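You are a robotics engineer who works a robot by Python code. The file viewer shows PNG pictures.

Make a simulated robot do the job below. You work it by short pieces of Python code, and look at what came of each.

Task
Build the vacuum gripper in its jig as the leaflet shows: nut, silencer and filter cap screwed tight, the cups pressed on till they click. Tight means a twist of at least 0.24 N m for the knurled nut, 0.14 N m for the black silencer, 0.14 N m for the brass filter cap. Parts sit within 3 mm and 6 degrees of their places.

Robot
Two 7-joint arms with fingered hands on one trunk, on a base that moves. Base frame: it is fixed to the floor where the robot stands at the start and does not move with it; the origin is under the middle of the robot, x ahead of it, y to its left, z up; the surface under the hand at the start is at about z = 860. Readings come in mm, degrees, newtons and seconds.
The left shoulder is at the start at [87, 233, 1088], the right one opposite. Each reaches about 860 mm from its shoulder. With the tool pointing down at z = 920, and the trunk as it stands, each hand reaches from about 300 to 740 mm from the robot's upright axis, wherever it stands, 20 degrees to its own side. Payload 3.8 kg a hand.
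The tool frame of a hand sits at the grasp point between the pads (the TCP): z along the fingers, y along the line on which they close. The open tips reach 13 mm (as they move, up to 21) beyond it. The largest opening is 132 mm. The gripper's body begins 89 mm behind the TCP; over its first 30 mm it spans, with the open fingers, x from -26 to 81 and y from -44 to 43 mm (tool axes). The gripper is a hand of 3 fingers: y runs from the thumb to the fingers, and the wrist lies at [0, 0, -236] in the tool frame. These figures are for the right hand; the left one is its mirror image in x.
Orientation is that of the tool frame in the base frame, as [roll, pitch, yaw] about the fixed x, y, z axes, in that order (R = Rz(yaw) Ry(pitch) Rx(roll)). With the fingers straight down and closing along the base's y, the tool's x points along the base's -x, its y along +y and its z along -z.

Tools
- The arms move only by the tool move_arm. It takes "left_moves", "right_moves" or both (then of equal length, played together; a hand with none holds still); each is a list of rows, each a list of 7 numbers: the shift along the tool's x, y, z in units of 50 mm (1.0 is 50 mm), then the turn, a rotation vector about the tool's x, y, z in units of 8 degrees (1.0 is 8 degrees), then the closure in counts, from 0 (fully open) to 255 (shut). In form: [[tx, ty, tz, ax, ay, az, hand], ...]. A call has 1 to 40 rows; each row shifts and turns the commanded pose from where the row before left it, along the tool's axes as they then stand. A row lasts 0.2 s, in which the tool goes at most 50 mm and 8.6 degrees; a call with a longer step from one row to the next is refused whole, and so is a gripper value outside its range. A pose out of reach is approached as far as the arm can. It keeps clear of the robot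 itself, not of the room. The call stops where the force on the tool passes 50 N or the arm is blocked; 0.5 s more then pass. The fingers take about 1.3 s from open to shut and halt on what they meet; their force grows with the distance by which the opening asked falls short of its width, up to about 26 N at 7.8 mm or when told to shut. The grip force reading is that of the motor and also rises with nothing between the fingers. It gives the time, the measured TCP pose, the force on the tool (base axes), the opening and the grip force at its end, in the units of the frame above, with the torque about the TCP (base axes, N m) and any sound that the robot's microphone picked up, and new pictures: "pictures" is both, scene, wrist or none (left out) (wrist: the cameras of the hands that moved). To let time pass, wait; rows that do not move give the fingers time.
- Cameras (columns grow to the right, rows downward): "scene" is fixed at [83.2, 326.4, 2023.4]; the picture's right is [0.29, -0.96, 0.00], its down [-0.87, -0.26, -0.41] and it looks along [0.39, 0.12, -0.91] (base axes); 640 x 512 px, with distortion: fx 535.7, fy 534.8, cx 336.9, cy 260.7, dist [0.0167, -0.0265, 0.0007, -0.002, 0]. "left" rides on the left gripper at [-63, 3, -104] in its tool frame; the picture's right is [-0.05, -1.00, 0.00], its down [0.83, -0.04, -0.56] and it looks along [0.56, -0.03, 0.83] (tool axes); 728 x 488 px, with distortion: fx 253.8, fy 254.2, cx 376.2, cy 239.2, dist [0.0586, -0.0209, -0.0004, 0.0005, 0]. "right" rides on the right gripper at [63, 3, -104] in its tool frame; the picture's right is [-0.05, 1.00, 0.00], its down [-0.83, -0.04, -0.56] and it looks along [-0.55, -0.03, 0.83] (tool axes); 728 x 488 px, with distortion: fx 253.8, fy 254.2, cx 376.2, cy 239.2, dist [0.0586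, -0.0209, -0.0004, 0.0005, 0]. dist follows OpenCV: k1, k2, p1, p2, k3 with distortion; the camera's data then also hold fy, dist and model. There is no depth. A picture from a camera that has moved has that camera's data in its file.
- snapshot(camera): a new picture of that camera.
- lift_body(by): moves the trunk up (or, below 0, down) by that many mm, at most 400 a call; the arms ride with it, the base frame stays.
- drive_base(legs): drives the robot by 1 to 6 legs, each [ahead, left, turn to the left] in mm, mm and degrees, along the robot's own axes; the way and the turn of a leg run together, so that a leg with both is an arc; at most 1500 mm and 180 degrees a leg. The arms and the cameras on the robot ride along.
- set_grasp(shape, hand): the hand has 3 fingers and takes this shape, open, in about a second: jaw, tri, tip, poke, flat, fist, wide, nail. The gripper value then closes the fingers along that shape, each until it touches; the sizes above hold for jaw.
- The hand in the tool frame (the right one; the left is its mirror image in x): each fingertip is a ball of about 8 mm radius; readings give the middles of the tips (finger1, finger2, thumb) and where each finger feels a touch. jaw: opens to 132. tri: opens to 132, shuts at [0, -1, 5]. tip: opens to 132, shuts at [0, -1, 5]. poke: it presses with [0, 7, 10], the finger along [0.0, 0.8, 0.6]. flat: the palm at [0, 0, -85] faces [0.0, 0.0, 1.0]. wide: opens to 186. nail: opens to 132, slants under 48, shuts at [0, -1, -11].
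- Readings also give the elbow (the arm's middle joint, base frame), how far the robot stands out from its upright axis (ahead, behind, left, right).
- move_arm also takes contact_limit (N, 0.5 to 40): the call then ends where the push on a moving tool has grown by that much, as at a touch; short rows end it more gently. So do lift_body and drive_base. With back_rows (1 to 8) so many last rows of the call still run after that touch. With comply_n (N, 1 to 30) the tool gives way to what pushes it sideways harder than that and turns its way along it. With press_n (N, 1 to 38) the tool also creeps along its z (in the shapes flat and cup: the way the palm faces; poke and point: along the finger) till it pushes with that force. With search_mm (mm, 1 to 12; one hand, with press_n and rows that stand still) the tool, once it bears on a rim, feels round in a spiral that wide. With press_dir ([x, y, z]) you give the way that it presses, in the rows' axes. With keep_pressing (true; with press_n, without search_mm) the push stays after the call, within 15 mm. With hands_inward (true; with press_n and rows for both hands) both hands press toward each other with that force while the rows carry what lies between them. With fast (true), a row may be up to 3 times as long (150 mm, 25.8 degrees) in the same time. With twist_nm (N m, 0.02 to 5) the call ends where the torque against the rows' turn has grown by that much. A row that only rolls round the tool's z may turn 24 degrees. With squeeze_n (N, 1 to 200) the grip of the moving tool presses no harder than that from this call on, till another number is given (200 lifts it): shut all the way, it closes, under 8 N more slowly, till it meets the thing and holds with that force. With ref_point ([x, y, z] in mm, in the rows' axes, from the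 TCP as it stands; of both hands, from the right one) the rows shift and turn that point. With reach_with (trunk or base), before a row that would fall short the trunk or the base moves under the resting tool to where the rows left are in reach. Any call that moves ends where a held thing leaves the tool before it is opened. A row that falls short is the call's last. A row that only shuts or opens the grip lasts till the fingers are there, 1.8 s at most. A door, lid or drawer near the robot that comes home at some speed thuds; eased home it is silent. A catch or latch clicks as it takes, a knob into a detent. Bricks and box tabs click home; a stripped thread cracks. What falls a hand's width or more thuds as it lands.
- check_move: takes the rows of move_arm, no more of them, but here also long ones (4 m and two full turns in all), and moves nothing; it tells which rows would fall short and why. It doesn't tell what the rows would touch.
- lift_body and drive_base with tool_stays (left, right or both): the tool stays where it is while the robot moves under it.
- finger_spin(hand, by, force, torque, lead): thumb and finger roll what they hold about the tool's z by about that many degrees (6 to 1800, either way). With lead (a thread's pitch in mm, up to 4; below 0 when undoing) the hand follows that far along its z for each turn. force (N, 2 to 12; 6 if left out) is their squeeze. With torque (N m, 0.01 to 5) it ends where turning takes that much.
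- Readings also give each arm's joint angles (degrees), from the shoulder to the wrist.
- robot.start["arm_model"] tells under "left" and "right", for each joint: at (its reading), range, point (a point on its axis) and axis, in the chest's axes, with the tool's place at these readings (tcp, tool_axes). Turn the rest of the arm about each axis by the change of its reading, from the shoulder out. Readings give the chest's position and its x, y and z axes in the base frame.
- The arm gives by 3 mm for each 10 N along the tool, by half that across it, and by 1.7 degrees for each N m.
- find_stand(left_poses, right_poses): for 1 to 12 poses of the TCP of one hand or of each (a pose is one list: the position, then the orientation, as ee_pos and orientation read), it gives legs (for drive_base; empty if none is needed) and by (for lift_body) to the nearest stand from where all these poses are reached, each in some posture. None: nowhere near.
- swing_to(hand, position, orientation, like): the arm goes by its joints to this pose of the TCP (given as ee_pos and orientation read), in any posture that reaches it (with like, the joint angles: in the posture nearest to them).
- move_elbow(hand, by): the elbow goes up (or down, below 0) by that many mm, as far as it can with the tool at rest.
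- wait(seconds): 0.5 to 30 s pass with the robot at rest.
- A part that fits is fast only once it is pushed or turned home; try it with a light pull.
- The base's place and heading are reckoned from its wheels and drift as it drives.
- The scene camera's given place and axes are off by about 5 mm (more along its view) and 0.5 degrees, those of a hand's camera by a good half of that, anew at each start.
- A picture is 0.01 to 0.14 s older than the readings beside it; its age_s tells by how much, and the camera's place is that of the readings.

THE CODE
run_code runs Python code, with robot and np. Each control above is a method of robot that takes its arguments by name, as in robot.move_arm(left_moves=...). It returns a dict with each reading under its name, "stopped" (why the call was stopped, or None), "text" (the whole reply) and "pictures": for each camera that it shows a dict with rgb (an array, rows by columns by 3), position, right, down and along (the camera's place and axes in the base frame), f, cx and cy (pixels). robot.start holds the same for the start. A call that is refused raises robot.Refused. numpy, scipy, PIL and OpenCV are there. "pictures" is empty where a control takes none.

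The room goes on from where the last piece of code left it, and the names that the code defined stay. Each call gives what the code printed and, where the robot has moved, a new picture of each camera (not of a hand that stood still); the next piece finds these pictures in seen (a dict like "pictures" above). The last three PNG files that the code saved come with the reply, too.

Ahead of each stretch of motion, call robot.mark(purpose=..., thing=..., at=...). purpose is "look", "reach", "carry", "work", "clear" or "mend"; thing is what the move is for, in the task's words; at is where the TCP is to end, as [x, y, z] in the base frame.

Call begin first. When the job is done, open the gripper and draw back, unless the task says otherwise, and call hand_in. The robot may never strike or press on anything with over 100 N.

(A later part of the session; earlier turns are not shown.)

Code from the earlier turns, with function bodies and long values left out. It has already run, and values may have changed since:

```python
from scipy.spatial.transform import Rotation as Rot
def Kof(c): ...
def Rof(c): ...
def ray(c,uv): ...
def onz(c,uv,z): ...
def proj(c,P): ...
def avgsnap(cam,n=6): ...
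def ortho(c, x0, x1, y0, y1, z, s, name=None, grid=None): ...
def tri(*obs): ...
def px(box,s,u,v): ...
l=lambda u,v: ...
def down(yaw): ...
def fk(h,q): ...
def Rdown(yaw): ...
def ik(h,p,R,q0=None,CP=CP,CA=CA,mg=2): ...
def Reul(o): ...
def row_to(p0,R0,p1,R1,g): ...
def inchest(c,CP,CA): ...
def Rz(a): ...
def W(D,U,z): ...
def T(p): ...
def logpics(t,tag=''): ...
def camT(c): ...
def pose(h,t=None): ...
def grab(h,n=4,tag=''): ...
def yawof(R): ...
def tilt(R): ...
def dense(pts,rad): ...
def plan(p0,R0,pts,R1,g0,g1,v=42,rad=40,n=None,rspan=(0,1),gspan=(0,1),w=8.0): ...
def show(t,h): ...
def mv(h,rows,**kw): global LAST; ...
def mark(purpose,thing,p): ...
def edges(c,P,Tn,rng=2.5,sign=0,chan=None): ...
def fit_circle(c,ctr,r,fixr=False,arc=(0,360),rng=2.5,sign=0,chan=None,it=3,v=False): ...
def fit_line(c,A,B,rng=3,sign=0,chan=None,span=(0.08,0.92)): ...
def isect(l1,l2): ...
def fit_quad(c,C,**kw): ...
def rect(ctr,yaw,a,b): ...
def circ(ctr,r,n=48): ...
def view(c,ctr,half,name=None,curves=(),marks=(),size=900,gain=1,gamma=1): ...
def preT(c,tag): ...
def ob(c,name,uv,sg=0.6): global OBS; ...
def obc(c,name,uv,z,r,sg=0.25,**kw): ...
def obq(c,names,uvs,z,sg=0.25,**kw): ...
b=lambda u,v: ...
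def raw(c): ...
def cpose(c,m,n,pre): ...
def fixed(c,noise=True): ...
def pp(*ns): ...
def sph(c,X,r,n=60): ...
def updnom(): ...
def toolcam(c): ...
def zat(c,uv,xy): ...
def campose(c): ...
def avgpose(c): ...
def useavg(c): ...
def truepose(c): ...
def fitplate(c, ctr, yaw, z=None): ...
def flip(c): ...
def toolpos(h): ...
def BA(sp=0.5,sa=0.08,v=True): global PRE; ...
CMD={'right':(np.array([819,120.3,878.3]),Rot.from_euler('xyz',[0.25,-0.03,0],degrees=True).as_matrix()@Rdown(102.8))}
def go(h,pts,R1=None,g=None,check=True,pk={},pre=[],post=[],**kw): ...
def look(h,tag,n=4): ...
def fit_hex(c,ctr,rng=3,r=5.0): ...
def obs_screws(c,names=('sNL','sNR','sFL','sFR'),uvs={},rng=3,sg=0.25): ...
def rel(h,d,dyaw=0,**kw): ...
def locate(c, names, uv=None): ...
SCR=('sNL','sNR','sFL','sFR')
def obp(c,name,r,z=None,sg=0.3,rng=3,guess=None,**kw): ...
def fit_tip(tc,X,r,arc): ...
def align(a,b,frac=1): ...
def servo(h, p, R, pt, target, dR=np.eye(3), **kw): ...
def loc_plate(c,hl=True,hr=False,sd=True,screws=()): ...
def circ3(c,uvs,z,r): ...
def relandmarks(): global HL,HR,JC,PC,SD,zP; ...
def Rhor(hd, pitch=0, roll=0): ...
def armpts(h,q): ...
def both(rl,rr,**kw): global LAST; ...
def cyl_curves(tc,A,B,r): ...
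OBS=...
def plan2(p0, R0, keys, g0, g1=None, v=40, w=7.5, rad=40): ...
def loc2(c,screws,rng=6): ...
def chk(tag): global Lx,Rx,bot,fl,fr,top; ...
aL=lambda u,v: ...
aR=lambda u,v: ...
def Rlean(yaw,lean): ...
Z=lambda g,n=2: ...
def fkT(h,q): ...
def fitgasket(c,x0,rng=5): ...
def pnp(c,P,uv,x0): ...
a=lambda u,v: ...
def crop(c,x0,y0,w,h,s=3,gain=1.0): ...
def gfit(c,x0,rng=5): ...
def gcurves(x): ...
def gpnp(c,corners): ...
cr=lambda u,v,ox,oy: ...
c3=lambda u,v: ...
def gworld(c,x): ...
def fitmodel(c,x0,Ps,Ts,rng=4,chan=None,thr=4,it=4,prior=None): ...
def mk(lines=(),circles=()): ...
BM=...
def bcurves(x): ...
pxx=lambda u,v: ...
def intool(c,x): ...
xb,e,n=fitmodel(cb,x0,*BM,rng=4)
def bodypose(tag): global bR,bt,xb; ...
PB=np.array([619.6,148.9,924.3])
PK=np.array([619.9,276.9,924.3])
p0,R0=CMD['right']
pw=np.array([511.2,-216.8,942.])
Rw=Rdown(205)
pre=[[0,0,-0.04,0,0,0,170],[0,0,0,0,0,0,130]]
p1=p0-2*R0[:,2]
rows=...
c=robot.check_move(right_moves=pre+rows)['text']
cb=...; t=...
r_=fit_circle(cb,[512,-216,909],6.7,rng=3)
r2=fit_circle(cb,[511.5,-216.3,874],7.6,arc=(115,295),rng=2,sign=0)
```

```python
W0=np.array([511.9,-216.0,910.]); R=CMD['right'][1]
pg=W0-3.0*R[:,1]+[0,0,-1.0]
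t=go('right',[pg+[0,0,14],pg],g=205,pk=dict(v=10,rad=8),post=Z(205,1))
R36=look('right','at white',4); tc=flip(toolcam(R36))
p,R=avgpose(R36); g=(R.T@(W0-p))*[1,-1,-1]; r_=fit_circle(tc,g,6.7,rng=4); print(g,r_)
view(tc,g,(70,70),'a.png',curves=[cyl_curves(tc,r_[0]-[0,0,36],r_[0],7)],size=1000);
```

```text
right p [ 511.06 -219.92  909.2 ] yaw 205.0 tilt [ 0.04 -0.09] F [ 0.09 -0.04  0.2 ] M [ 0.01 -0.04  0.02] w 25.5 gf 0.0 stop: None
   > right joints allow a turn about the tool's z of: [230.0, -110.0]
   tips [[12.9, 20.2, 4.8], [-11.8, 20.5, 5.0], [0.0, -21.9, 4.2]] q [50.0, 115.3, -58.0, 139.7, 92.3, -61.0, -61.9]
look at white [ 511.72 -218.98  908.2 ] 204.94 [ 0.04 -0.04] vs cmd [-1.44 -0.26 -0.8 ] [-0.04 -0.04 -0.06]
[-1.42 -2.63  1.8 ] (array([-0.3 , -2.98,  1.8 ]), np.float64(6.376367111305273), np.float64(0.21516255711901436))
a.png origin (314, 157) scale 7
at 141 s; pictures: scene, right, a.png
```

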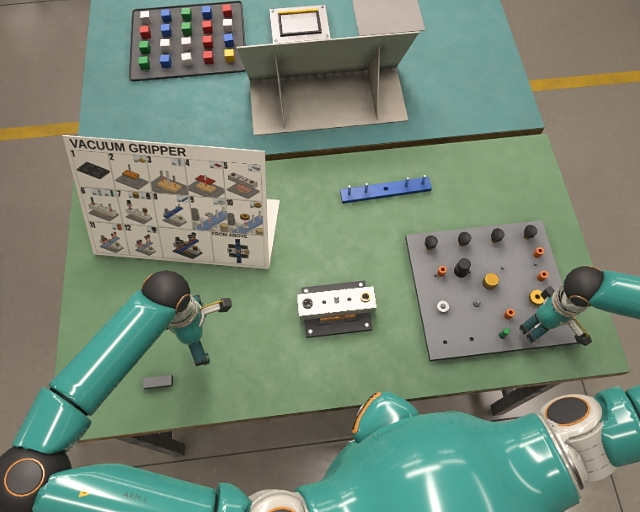

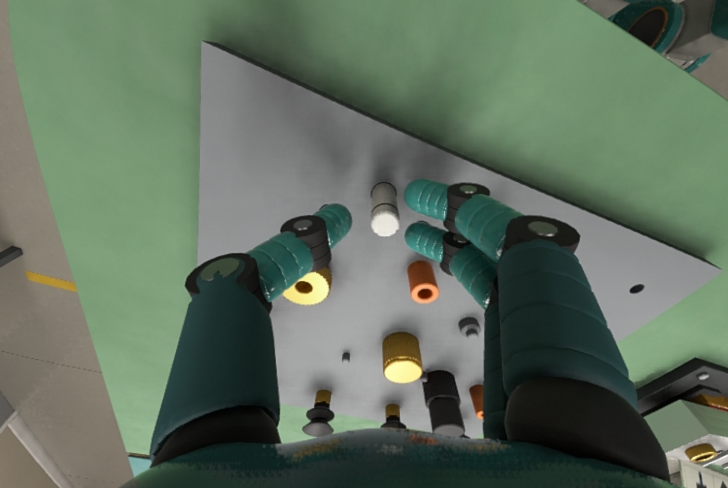

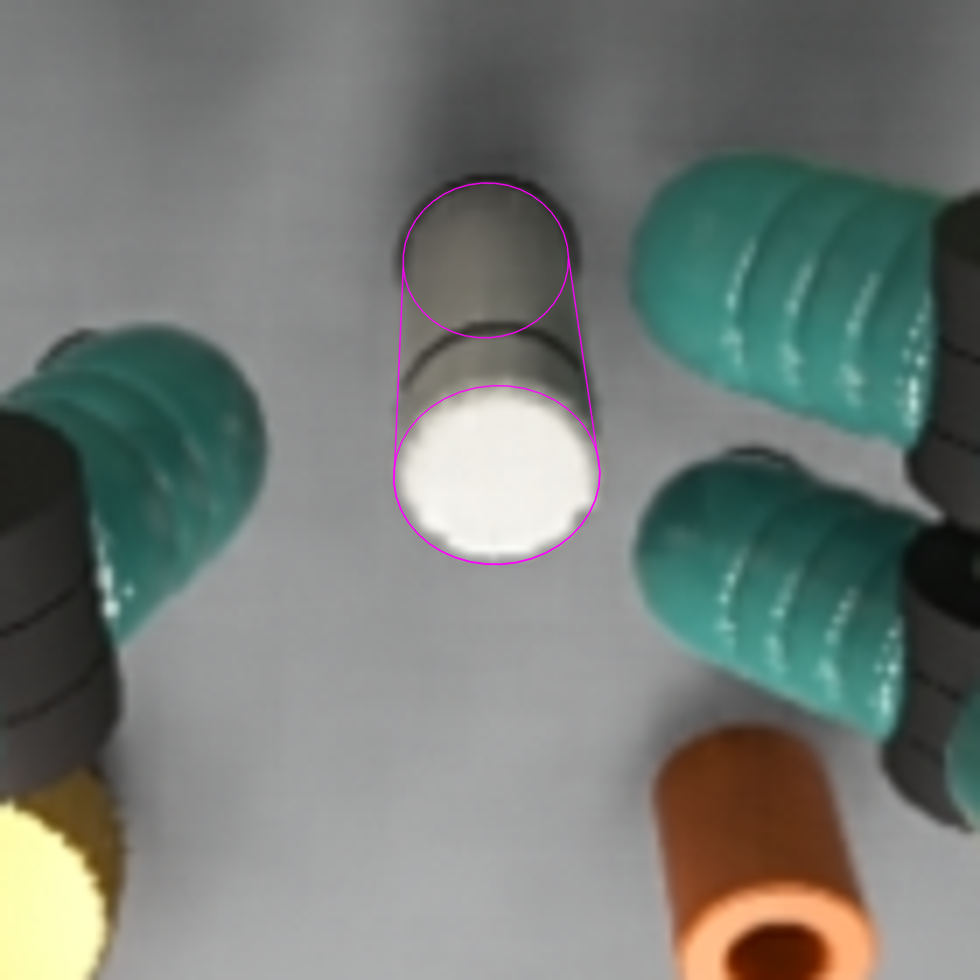

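```python
t=mv('right',[[0,0,0,0,0,0,g] for g in (222,234,246,255,255,255)],squeeze_n=6)
R37=look('right','white gripped',4); tc=flip(toolcam(R37))
r_=fit_circle(tc,r_[0],6.4,rng=4); print(r_)
view(tc,g,(70,70),'a.png',curves=[cyl_curves(tc,r_[0]-[0,0,36],r_[0],7)],size=1000);
```

```text
right p [ 511.19 -219.87  909.2 ] yaw 204.9 tilt [ 0.04 -0.09] F [ 0.43 -0.74 -0.3 ] M [-0.01  0.   -0.02] w 6.8 gf 5.9 stop: None
   > right_touch: [[6.6, 8.2, 4.6], [-6.1, 7.1, 6.0], [0.0, -2.9, 4.1]]
   > right joints allow a turn about the tool's z of: [230.0, -110.0]
   tips [[12.1, 11.3, 5.6], [-11.7, 11.0, 5.2], [-0.6, -9.7, 2.7]] q [50.0, 115.3, -58.0, 139.7, 92.3, -61.0, -61.9]
look white gripped [ 511.82 -218.9   908.2 ] 204.89 [ 0.04 -0.04] vs cmd [-1.35 -0.18 -0.8 ] [-0.04 -0.04 -0.11]
(array([-0.2 , -4.35,  1.8 ]), np.float64(6.489500871830254), np.float64(0.25571969332533995))
a.png origin (314, 157) scale 7
at 144 s; pictures: scene, right, a.png
```

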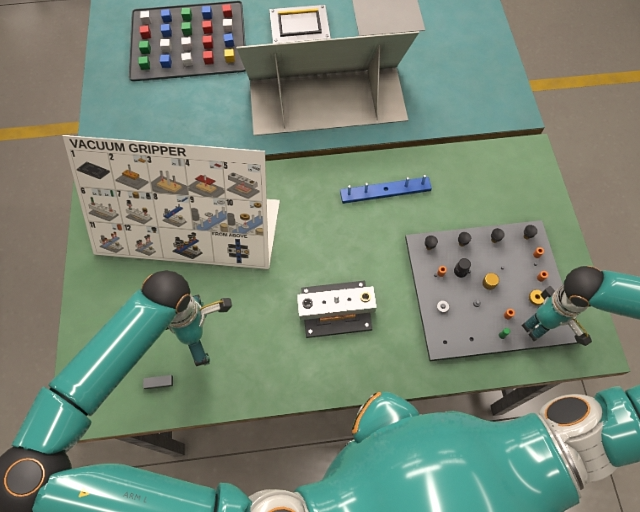

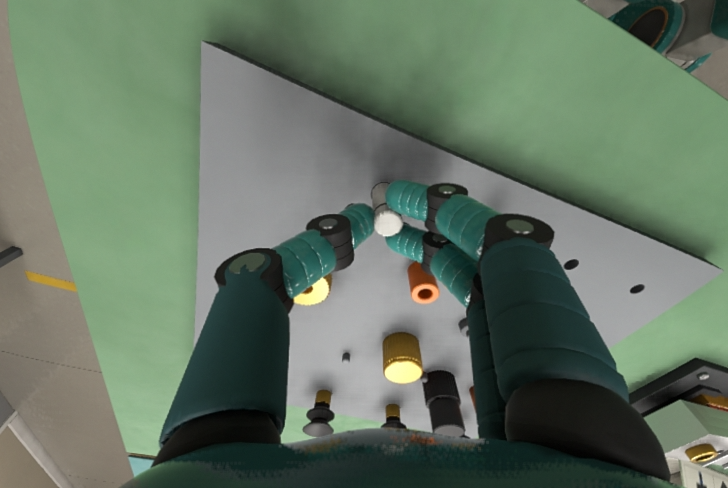

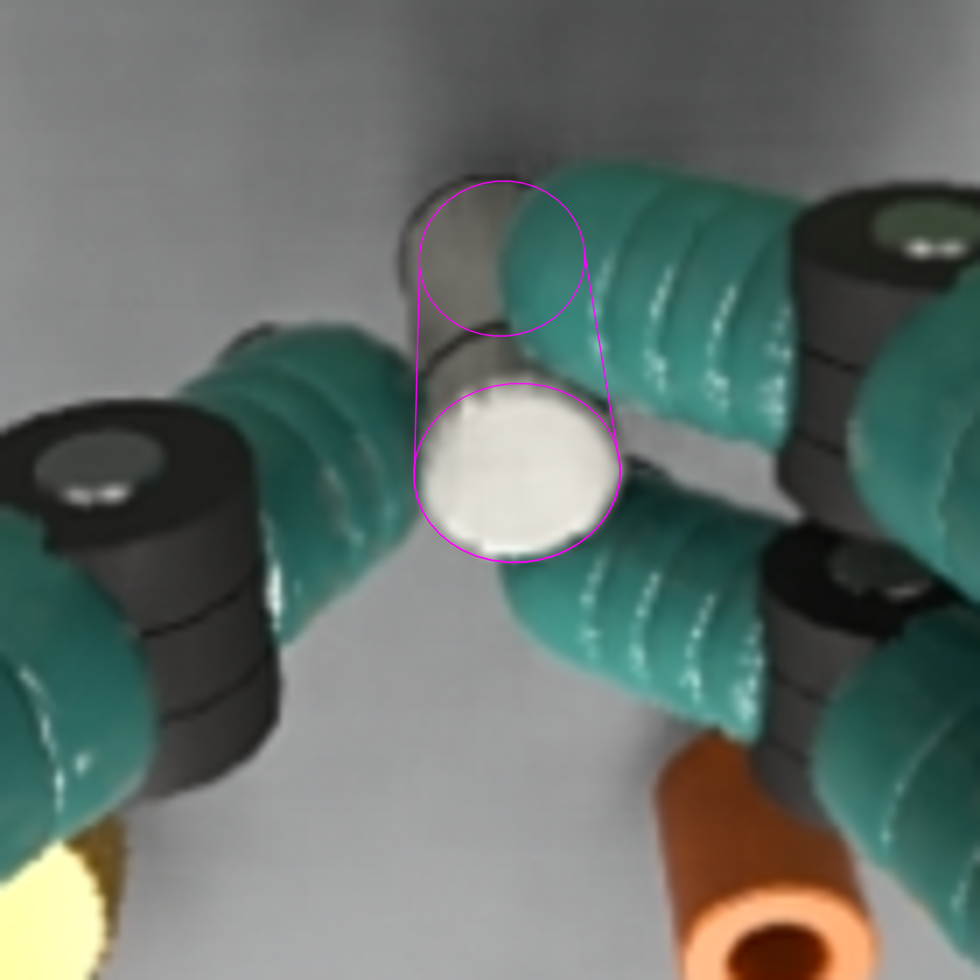

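```python
mark('carry','white filter cartridge',PB+[0,0,14])
t=rel('right',[0,0,32],pk=dict(v=8))
R38=look('right','white lifted',4); tc=flip(toolcam(R38))
r_=fit_circle(tc,r_[0],6.4,rng=4); print(r_)
view(tc,g,(70,70),'a.png',curves=[cyl_curves(tc,r_[0]-[0,0,46],r_[0],7)],size=1000,gain=1.3);
```

```text
right p [ 514.53 -220.5   942.4 ] yaw 204.9 tilt [ 0.04 -0.09] F [-0.44 -0.24  0.7 ] M [-0.   -0.01  0.01] w 6.8 gf 5.8 stop: None
   > right_touch: [[6.1, 8.6, 3.6], [-6.0, 7.0, 5.1], [0.6, -3.3, 4.1]]
   > right joints allow a turn about the tool's z of: [240.0, -100.0]
   tips [[12.1, 11.3, 5.6], [-11.7, 11.0, 5.2], [-0.6, -9.7, 2.7]] q [53.0, 119.2, -55.1, 139.7, 99.6, -63.9, -65.5]
look white lifted [ 513.94 -220.31  942.62] 204.91 [-0.02 -0.08] vs cmd [ 0.77 -1.59  1.62] [-0.08  0.02 -0.09]
(array([-0.29, -4.41,  1.8 ]), np.float64(6.403363215117076), np.float64(0.2626998681867999))
a.png origin (314, 157) scale 7
at 146 s; pictures: scene, right, a.png
```

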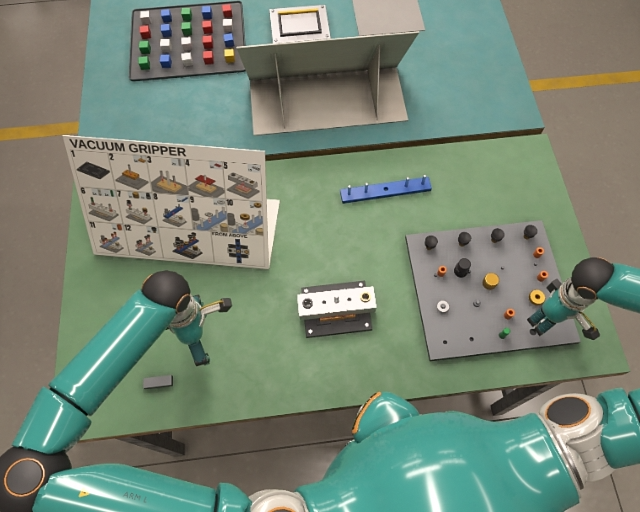

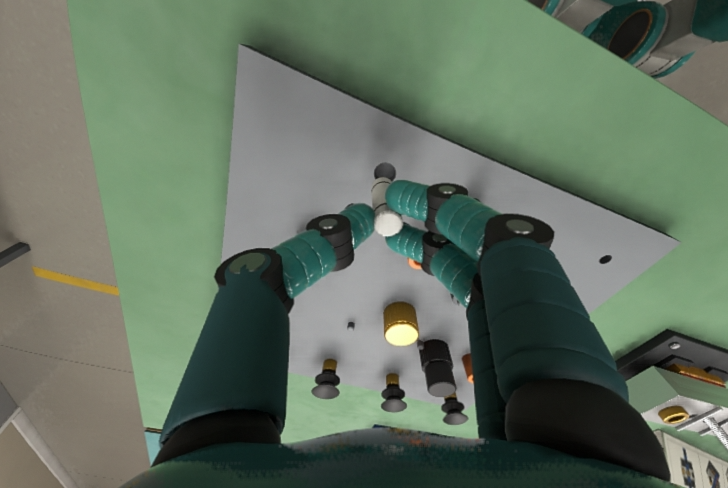

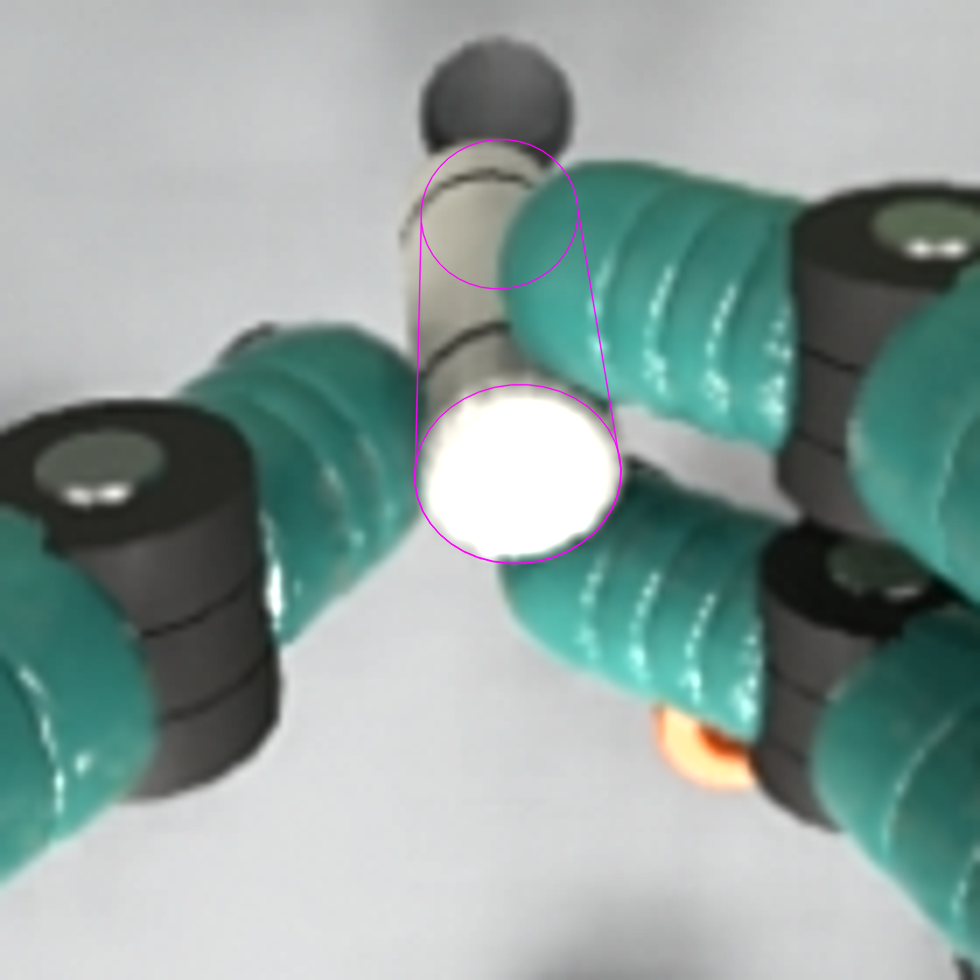

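```python
ctop=np.array([-0.3,4.4,-1.8]); cbot=np.array([-0.2,2.5,44.3])
def upright(yaw,top,bot):
    R=Rdown(yaw); d=R@(bot-top); d/=np.linalg.norm(d); ax=np.cross(d,[0,0,-1.]); return Rot.from_rotvec(ax*np.arcsin(np.linalg.norm(ax))/max(np.linalg.norm(ax),1e-9)).as_matrix()@R
Rt=upright(250,ctop,cbot); pt=PB+[0,0,8]-Rt@cbot; print(pt,tilt(Rt))
p0,R0=CMD['right']
rows,poses=plan2(p0,R0,[(p0+[8,25,45],R0),(pt+[-10,-45,20],Rt),(pt,Rt)],255,v=38,w=6,rad=35)
c=robot.check_move(right_moves=rows)['text']; print(len(rows),c)
if c.startswith('every row'):
    t=mv('right',rows+Z(255,1)); CMD['right']=(pt,Rt)
    R39=look('right','white over port',4)
    obs_screws(R39,names=('sNR','sFR'),rng=4); locate(R39,SCR); cb=fixed(R39); p,R=truepose(R39)
    print('bottom',p+R@cbot,'top',p+R@ctop)
    view(cb,PB,(60,70),'a.png',curves=[cyl_curves(cb,p+R@cbot,p+R@ctop,7),circ(PB,8),circ(PB,11.5)],size=1100,gain=1.2);
```

```text
[623.56 147.14 976.46] [-2.18  0.92]
13 every row is in reach
right fingertips at the last pose, as now bent (base frame): [[498.0, 376.0, 973.0], [496.0, 400.0, 973.0], [518.0, 390.0, 974.0]]
right p [626.22 149.76 978.  ] yaw 250.0 tilt [-2.1   0.66] F [ 1.18  0.68 -1.2 ] M [ 0.04 -0.04 -0.04] w 5.6 gf 6.6 stop: None
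   > right_touch: [[5.8, 7.2, 5.2], [-6.0, 7.2, 5.6], [-0.5, -2.9, 3.8]]
   > right joints allow a turn about the tool's z of: [240.0, -100.0]
   tips [[12.1, 11.3, 5.6], [-11.5, 10.9, 4.6], [-0.3, -10.2, 3.4]] q [90.4, 39.1, -59.9, 99.2, 89.5, -100.0, -72.3]
look white over port [626.34 149.81 978.18] 250.00 [-2.14  0.65] vs cmd [2.78 2.67 1.72] [-0.28 -0.04  0.  ]
white over port sNR [-0.21  1.16  0.  ] r 4.81 rms 0.11
white over port sFR [0.01 1.26 0.  ] r 4.83 rms 0.08
n [ 0.1  -0.83 -0.3  -0.06 -0.   -0.01] res [-0.13 -0.02 -0.11 -0.44]
bottom [622.53 150.36 933.64] top [622.5  150.64 979.78]
a.png origin (324, 108) scale 8
at 149 s; pictures: scene, right, a.png
```

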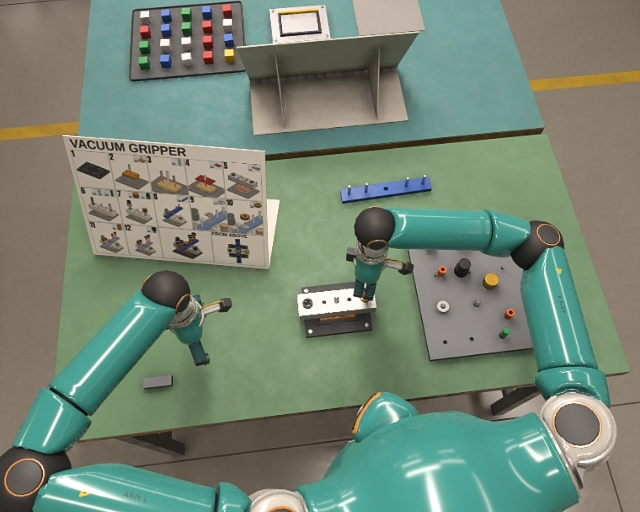

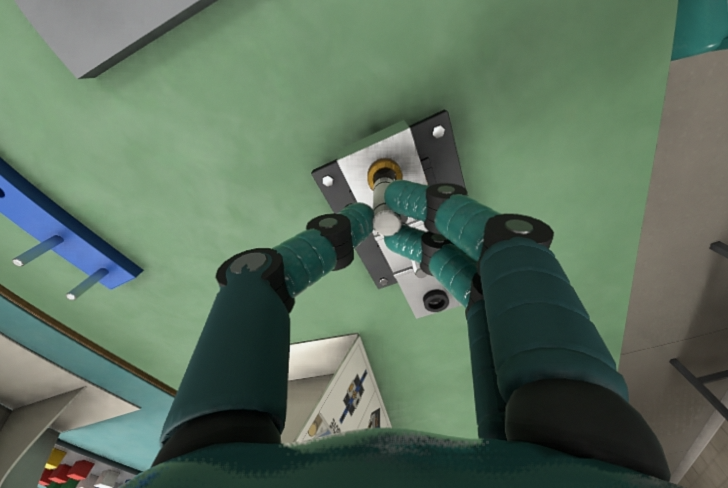

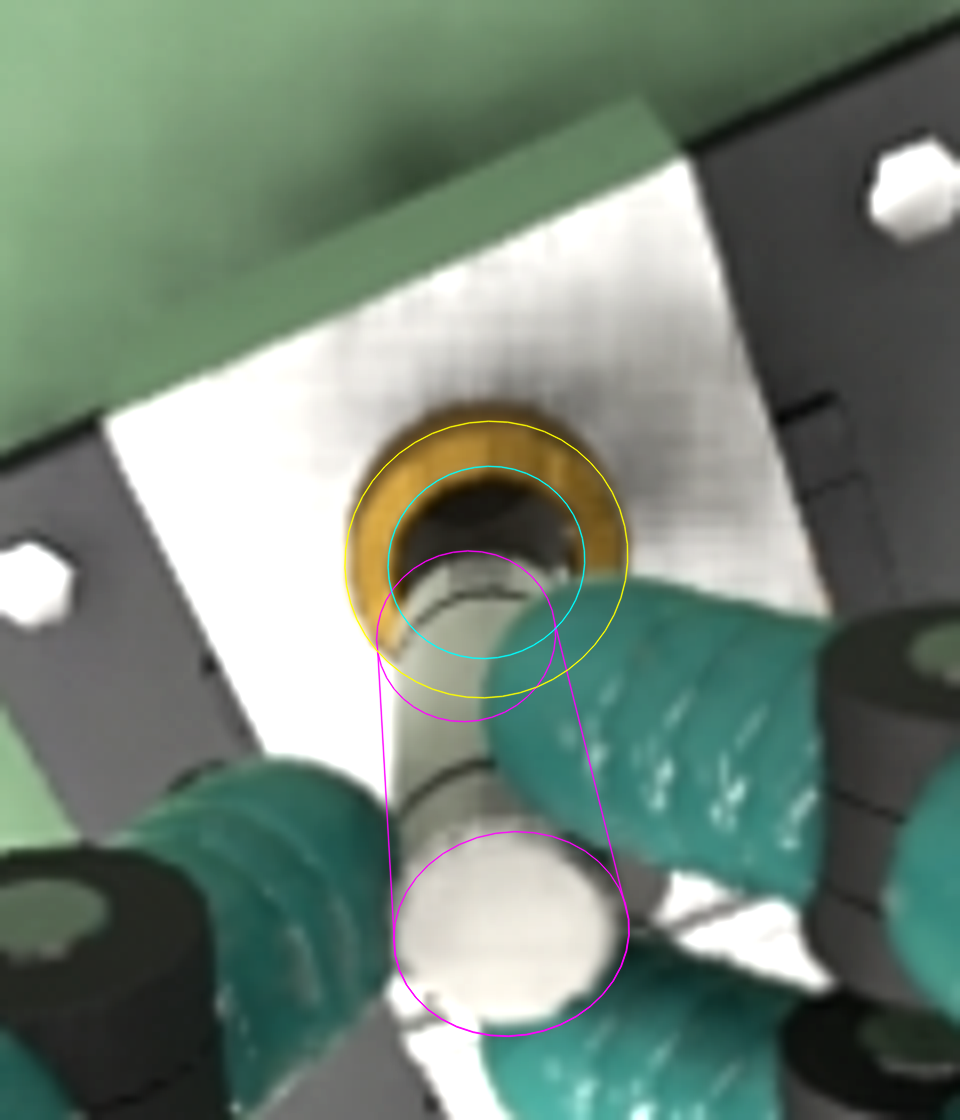

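```python
am=robot.start['arm_model']['right']
print([j['range'] for j in (am['joints'] if 'joints' in am else am)] if not isinstance(am,dict) or 'joints' in am else am.keys())
tc=flip(toolcam(R39))
rt=fit_circle(tc,[-0.3,-4.1,1.8],6.4,rng=2); print('top',rt)
rb=fit_circle(tc,[-0.2,-4.0,-44.3],7,fixr=True,arc=(-20,95),rng=2); print('bottom',rb)
rr_=fit_circle(tc,[-0.2,-4.0,-35.5],7,fixr=True,arc=(-20,95),rng=1.5); print('ring',rr_)
view(tc,[0,-4,-25],(45,55),'a.png',curves=[cyl_curves(tc,rb[0],rt[0],7)],size=1100,gain=1.2);
print(fit_circle(cb,PB,8,arc=(160,380),rng=2),fit_circle(cb,PK,8,rng=2))
```

```text
dict_keys(['at', 'range', 'point', 'axis', 'slides', 'tcp', 'tool_axes'])
top (array([ 0.04, -3.69,  1.8 ]), np.float64(6.501649020218881), np.float64(0.2925874875026369))
bottom (array([ -0.55,  -4.12, -44.3 ]), 7, np.float64(0.21578202092175494))
ring (array([ -0.61,  -3.7 , -35.5 ]), 7, np.float64(0.3397212732053328))
a.png origin (340, 145) scale 10
(array([619.75, 149.28, 924.3 ]), np.float64(7.777455511154018), np.float64(0.2417581882647442)) (array([620.01, 276.59, 924.3 ]), np.float64(7.224702801212379), np.float64(0.3102617896015286))
at 149 s; pictures: a.png
```

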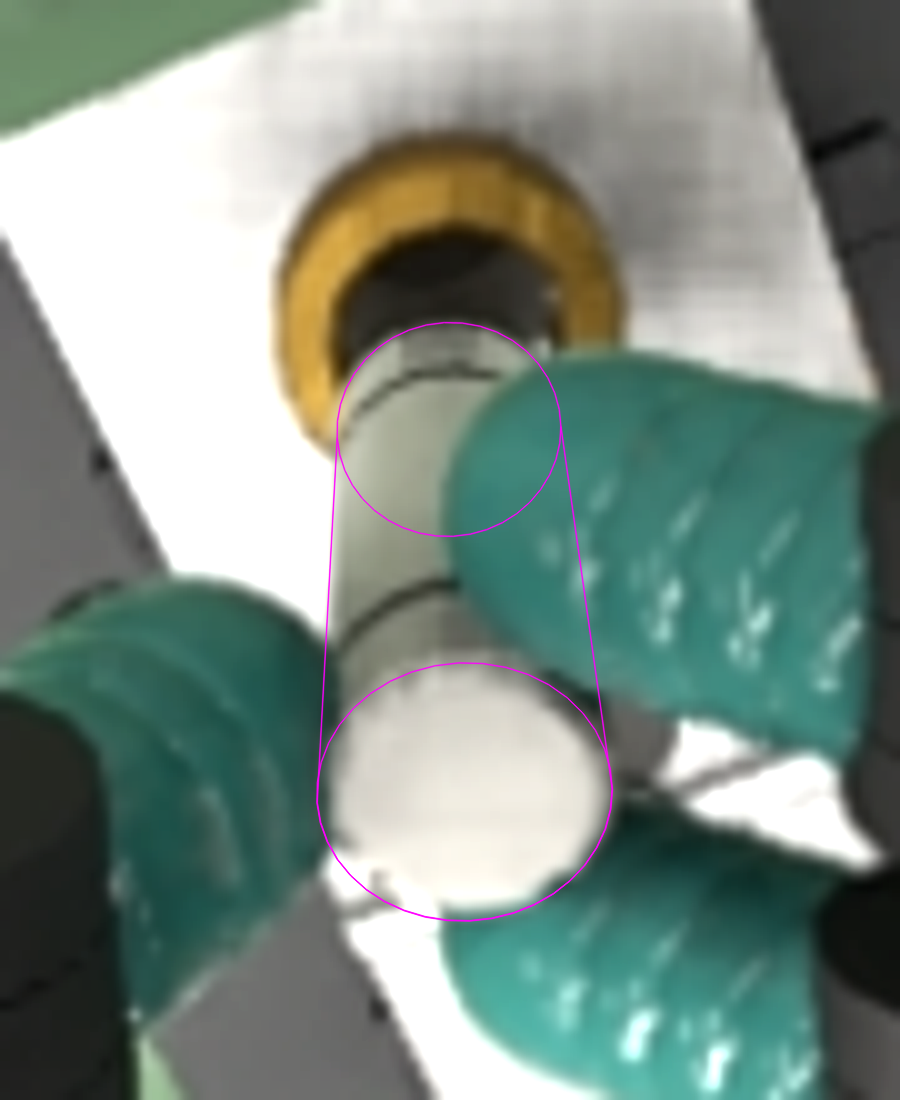

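```python
print(am['range'])
ctop=np.array([-0.1,3.8,-1.8]); cbot=np.array([-0.4,4.0,44.3])
Rt=Rdown(250); NB=np.array([0.1,-0.85,-0.2])
pt=PB+[0,0.1,3.5]-Rt@cbot-NB
t=go('right',[pt],Rt,pk=dict(n=4),post=Z(255,1))
def cartpose(tag,P,names=('sNR','sFR'),name='a.png'):
    global ctop,cbot
    c=look('right',tag,4); obs_screws(c,names=names,rng=4); locate(c,SCR); cb=fixed(c); p,R=truepose(c)
    print('bottom',p+R@cbot,'top',p+R@ctop,'off',(p+R@cbot-P))
    view(cb,P,(50,60),name,curves=[cyl_curves(cb,p+R@cbot,p+R@ctop,7),circ(P,8),circ(P,11.5)],size=1000,gain=1.2); return c,p,R
c,p,R=cartpose('white at port',PB)
```

```text
[[-66.0, 170.0], [-23.0, 147.0], [-147.0, 147.0], [2.0, 144.0], [-164.0, 164.0], [-115.0, 115.0], [-172.0, 172.0]]
right p [624.88 148.72 972.6 ] yaw 250.0 tilt [ 0.19 -0.07] F [ 0.04  0.09 -0.8 ] M [-0.01  0.01 -0.01] w 5.6 gf 6.2 stop: None
   > right_touch: [[6.5, 6.1, 5.3], [-5.8, 6.9, 5.2], [-0.3, -3.1, 3.8]]
   > right joints allow a turn about the tool's z of: [240.0, -100.0]
   tips [[12.1, 11.3, 5.6], [-11.5, 10.9, 4.6], [-0.3, -10.2, 3.4]] q [90.3, 39.1, -60.9, 101.7, 87.3, -99.7, -70.1]
look white at port [623.97 149.13 972.3 ] 249.99 [ 0.2  -0.01] vs cmd [ 0.85  1.02 -0.  ] [-0.01 -0.2  -0.01]
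white at port sNR [0.9  0.94 0.  ] r 4.75 rms 0.05
white at port sFR [1.05 1.07 0.  ] r 4.80 rms 0.10
n [-0.71 -0.71 -0.21 -0.05  0.05 -0.  ] res [ 0.23 -0.05 -0.03 -0.46]
bottom [619.66 150.03 927.7 ] top [619.62 149.73 973.8 ] off [0.06 1.13 3.4 ]
a.png origin (333, 124) scale 8
at 150 s; pictures: scene, right, a.png
```

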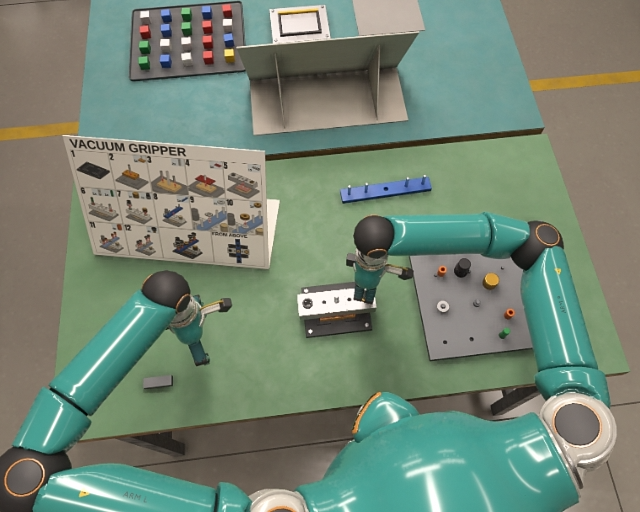

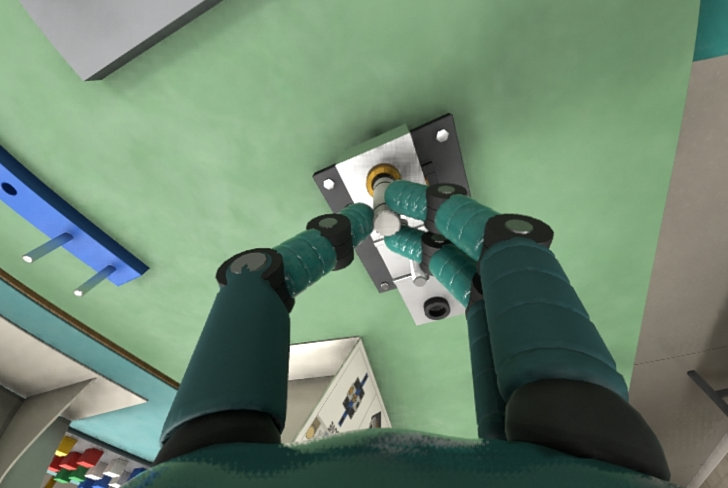

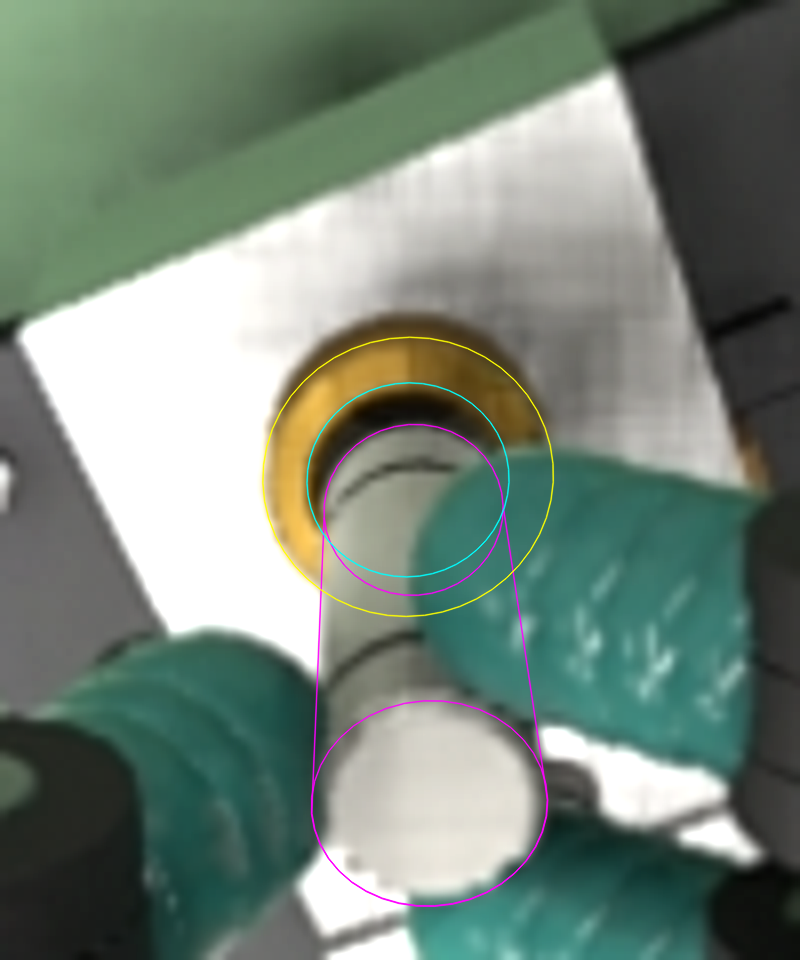

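```python
p,R=CMD['right']; q=p+[0,-0.6,0]
t=go('right',[q+[0,0,-1],q+[0,0,-9]],pk=dict(v=1.8,rad=0.3),contact_limit=2.0)
if not t['stopped']:
    t=rel('right',[0,0,-25],pk=dict(v=3),contact_limit=2.5)
c,p,R=cartpose('white in port',PB)
```

```text
right p [623.96 147.16 964.8 ] yaw 250.0 tilt [ 0.19 -0.07] F [-0.19  0.31 -0.3 ] M [0.02 0.02 0.01] w 5.0 gf 5.5 stop: None
   > right_touch: [[6.0, 6.9, 5.1], [-6.6, 7.5, 5.3], [-0.2, -2.9, 3.9]]
   > right joints allow a turn about the tool's z of: [240.0, -100.0]
   tips [[12.1, 11.3, 5.6], [-11.2, 10.0, 6.1], [-0.3, -10.2, 3.4]] q [89.5, 39.2, -61.3, 101.7, 86.5, -99.2, -70.4]
right p [622.69 146.3  939.4 ] yaw 250.0 tilt [ 0.19 -0.07] F [ 0.78 -0.46  0.8 ] M [-0.03  0.    0.01] w 5.1 gf 5.5 stop: None
   > right_touch: [[6.7, 8.4, 6.9], [-6.3, 7.2, 4.9], [-0.5, -3.1, 3.9]]
   > right joints allow a turn about the tool's z of: [240.0, -100.0]
   tips [[12.1, 11.3, 5.6], [-11.2, 10.0, 6.1], [-0.3, -10.2, 3.4]] q [87.2, 38.6, -62.9, 102.0, 83.9, -97.2, -70.5]
look white in port [622.79 147.18 938.73] 249.92 [ 0.13 -0.05] vs cmd [-0.33 -0.33  0.43] [-0.05 -0.13 -0.08]
white in port sNR [-0.29  0.06  0.  ] r 4.77 rms 0.05
white in port sFR [-0.31 -0.04  0.  ] r 4.83 rms 0.12
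n [ 0.23 -0.02  0.02 -0.   -0.02  0.01] res [-0.12 -0.17  0.02  0.23]
bottom [619.54 148.87 894.45] top [619.51 148.56 940.55] off [ -0.06  -0.03 -29.85]
a.png origin (335, 149) scale 8
at 154 s; pictures: scene, right, a.png
```

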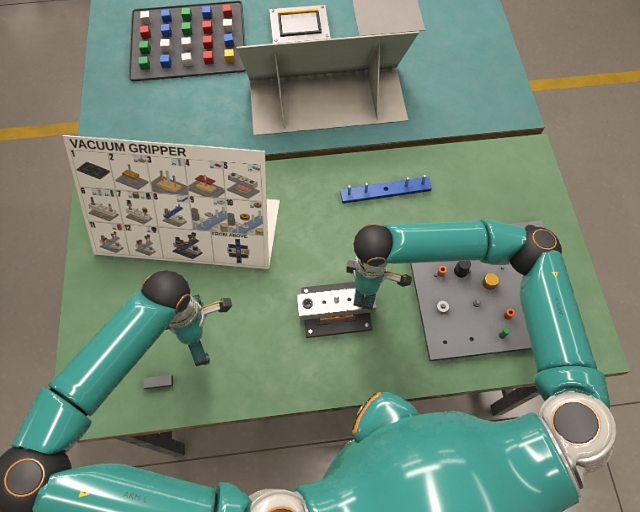

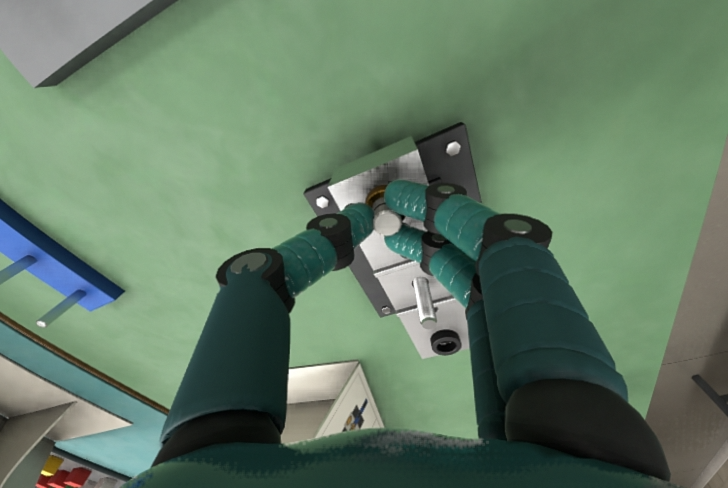

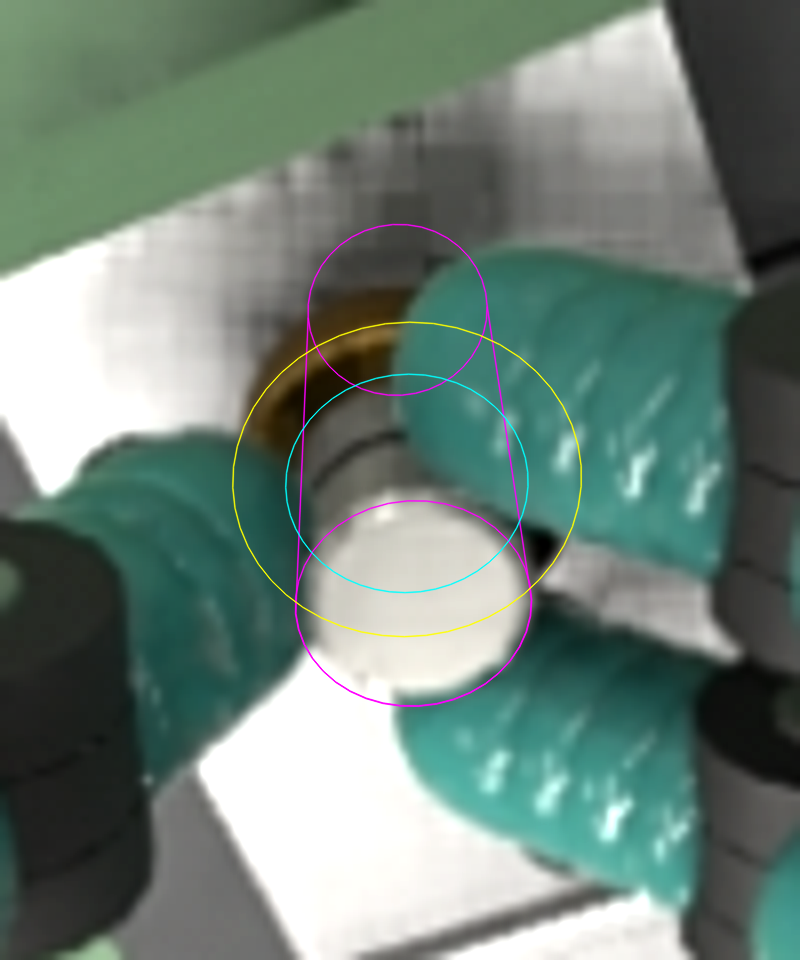

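```python
t=rel('right',[0,0,-3],pk=dict(n=3),contact_limit=2.5)
print([l for l in t['text'].split('\n') if 'right' in l and ('force' in l or 'touch' in l)])
mark('clear','white filter cartridge',CMD['right'][0]+[0,0,40])
t=mv('right',[[0,0,0,0,0,0,225],[0,0,0,0,0,0,190]])
R41=look('right','white released',4); obs_screws(R41,names=('sNR','sFR'),rng=4); locate(R41,SCR); cb=fixed(R41)
view(cb,PB,(50,60),'a.png',curves=[circ([*PB[:2],z],7) for z in (930,935,940)]+[circ(PB,11.5)],size=1000,gain=1.2);
```

```text
right p [622.46 146.51 939.3 ] yaw 250.0 tilt [ 0.19 -0.07] F [0.1  0.72 1.4 ] M [-0.   -0.03 -0.01] w 5.1 gf 6.0 stop: stopped in row 3 (right hand): the force on the tool changed by as much as was asked; the commanded pose now lies on the row's line, as far along as the tool got
   > right_touch: [[6.9, 8.0, 6.6], [-6.6, 6.5, 4.6], [-0.7, -2.4, 4.0]]
   > right joints allow a turn about the tool's z of: [240.0, -100.0]
   > stopped in row 3 (right hand): the force on the tool changed by as much as was asked; the commanded pose now lies on the row's line, as far along as the tool got
   tips [[12.1, 11.3, 5.6], [-11.2, 10.0, 6.1], [-0.3, -10.2, 3.4]] q [87.2, 38.5, -62.9, 102.0, 83.9, -97.2, -70.5]
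   CMD reset
['right_ft_force: [-0.2, 0.7, 1.4]', 'right_grip_force: 6.0', 'right_touch: [[6.9, 8.0, 6.6], [-6.6, 6.5, 4.6], [-0.7, -2.4, 4.0]]', "stopped in row 3 (right hand): the force on the tool changed by as much as was asked; the commanded pose now lies on the row's line, as far along as the tool got"]
right p [622.72 146.84 938.5 ] yaw 250.0 tilt [ 0.19 -0.07] F [-0.32  0.26 -0.3 ] M [ 0.02 -0.01  0.02] w 34.1 gf 0.1 stop: None
   > right joints allow a turn about the tool's z of: [240.0, -100.0]
   tips [[12.4, 24.2, 4.9], [-12.3, 24.9, 5.1], [0.3, -26.3, 3.9]] q [87.1, 38.7, -62.9, 102.2, 83.9, -97.2, -70.5]
look white released [622.61 147.49 938.86] 249.96 [ 0.19 -0.04] vs cmd [ 0.15  0.97 -0.44] [ 0.03 -0.   -0.04]
white released sNR [-0.07  1.53  0.  ] r 4.79 rms 0.06
white released sFR [-0.52 -0.37  0.  ] r 2.75 rms 0.26
n [ 0.06 -0.76  0.37 -0.03 -0.09  0.24] res [-1.05 -3.74  0.96  4.08]
a.png origin (335, 150) scale 8
at 157 s; pictures: scene, right, a.png
```

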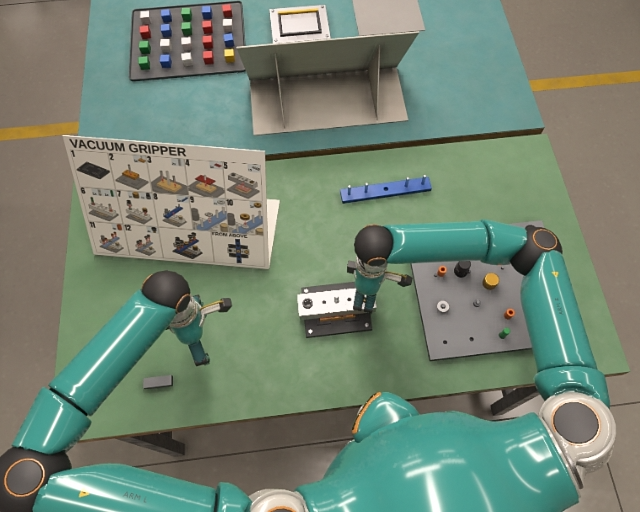

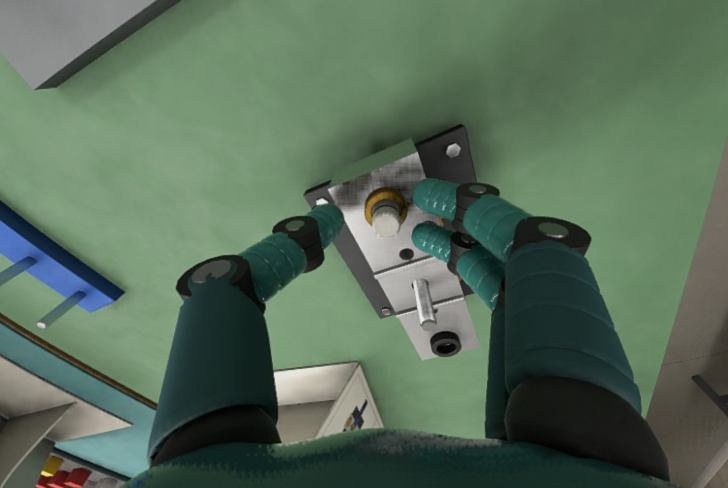

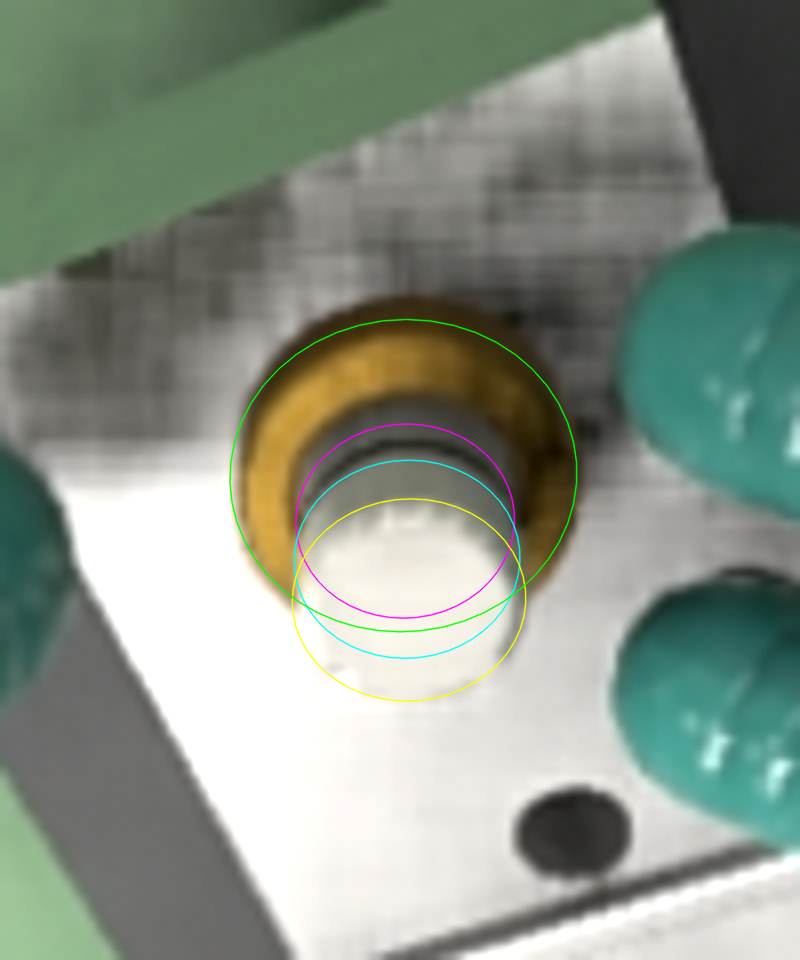

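```python
OBS=[o for o in OBS if o[0] is not R41]; R41.pop('n',None)
G0=np.array([511.8,-145.9,910.]); Rg_=Rdown(205); pg=G0-3.3*Rg_[:,1]+[0.8,0,-1.0]
p0,R0=CMD['right']
rows,poses=plan2(p0,R0,[(p0+[0,0,42],R0),(pg+[25,60,65],Rdown(215)),(pg+[0,0,32],Rg_)],190,195,v=40,w=7,rad=30)
rows2=plan(pg+[0,0,32],Rg_,[pg],Rg_,195,205,v=9)
c=robot.check_move(right_moves=rows+rows2)['text']; print(len(rows),c)
if c.startswith('every row'):
    mark('reach','green cartridge',pg)
    t=mv('right',rows+rows2+Z(205,1)); CMD['right']=(pg,Rg_)
    R42=look('right','at green',4); tc=flip(toolcam(R42))
    p,R=avgpose(R42); g=(R.T@(G0-p))*[1,-1,-1]; r_=fit_circle(tc,g,6.5,rng=4); print(g,r_)
    rh=fit_circle(tc,g-[0,0,36],7.9,arc=(-80,80),rng=3,fixr=True); print(rh)
    view(tc,g,(70,70),'a.png',curves=[cyl_curves(tc,r_[0]-[0,0,36],r_[0],7),circ(rh[0],7.9)],size=1000,gain=1.3);
```

```text
11 every row is in reach
right fingertips at the last pose, as now bent (base frame): [[504.0, 82.0, 904.0], [519.0, 101.0, 904.0], [550.0, 59.0, 905.0]]
right p [ 514.26 -150.1   908.5 ] yaw 205.2 tilt [0.05 0.13] F [ 0.16  0.36 -0.3 ] M [0.01 0.01 0.  ] w 25.9 gf 0.0 stop: None
   > right joints allow a turn about the tool's z of: [210.0, -120.0]
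   tips [[11.8, 21.7, 5.6], [-11.9, 20.9, 5.0], [-0.2, -21.6, 3.8]] q [50.9, 100.1, -48.7, 143.2, 87.9, -74.2, -45.1]
look at green [ 513.82 -149.58  908.64] 205.18 [0.03 0.2 ] vs cmd [-0.17 -0.69 -0.36] [ 0.2  -0.03  0.18]
[ 0.26 -4.19  1.35] (array([ 0.64, -4.72,  1.35]), np.float64(5.921990219473658), np.float64(0.25542902040355775))
(array([  0.97,  -4.09, -34.65]), 7.9, np.float64(0.08581838007069793))
a.png origin (317, 153) scale 7
at 161 s; pictures: scene, right, a.png
```

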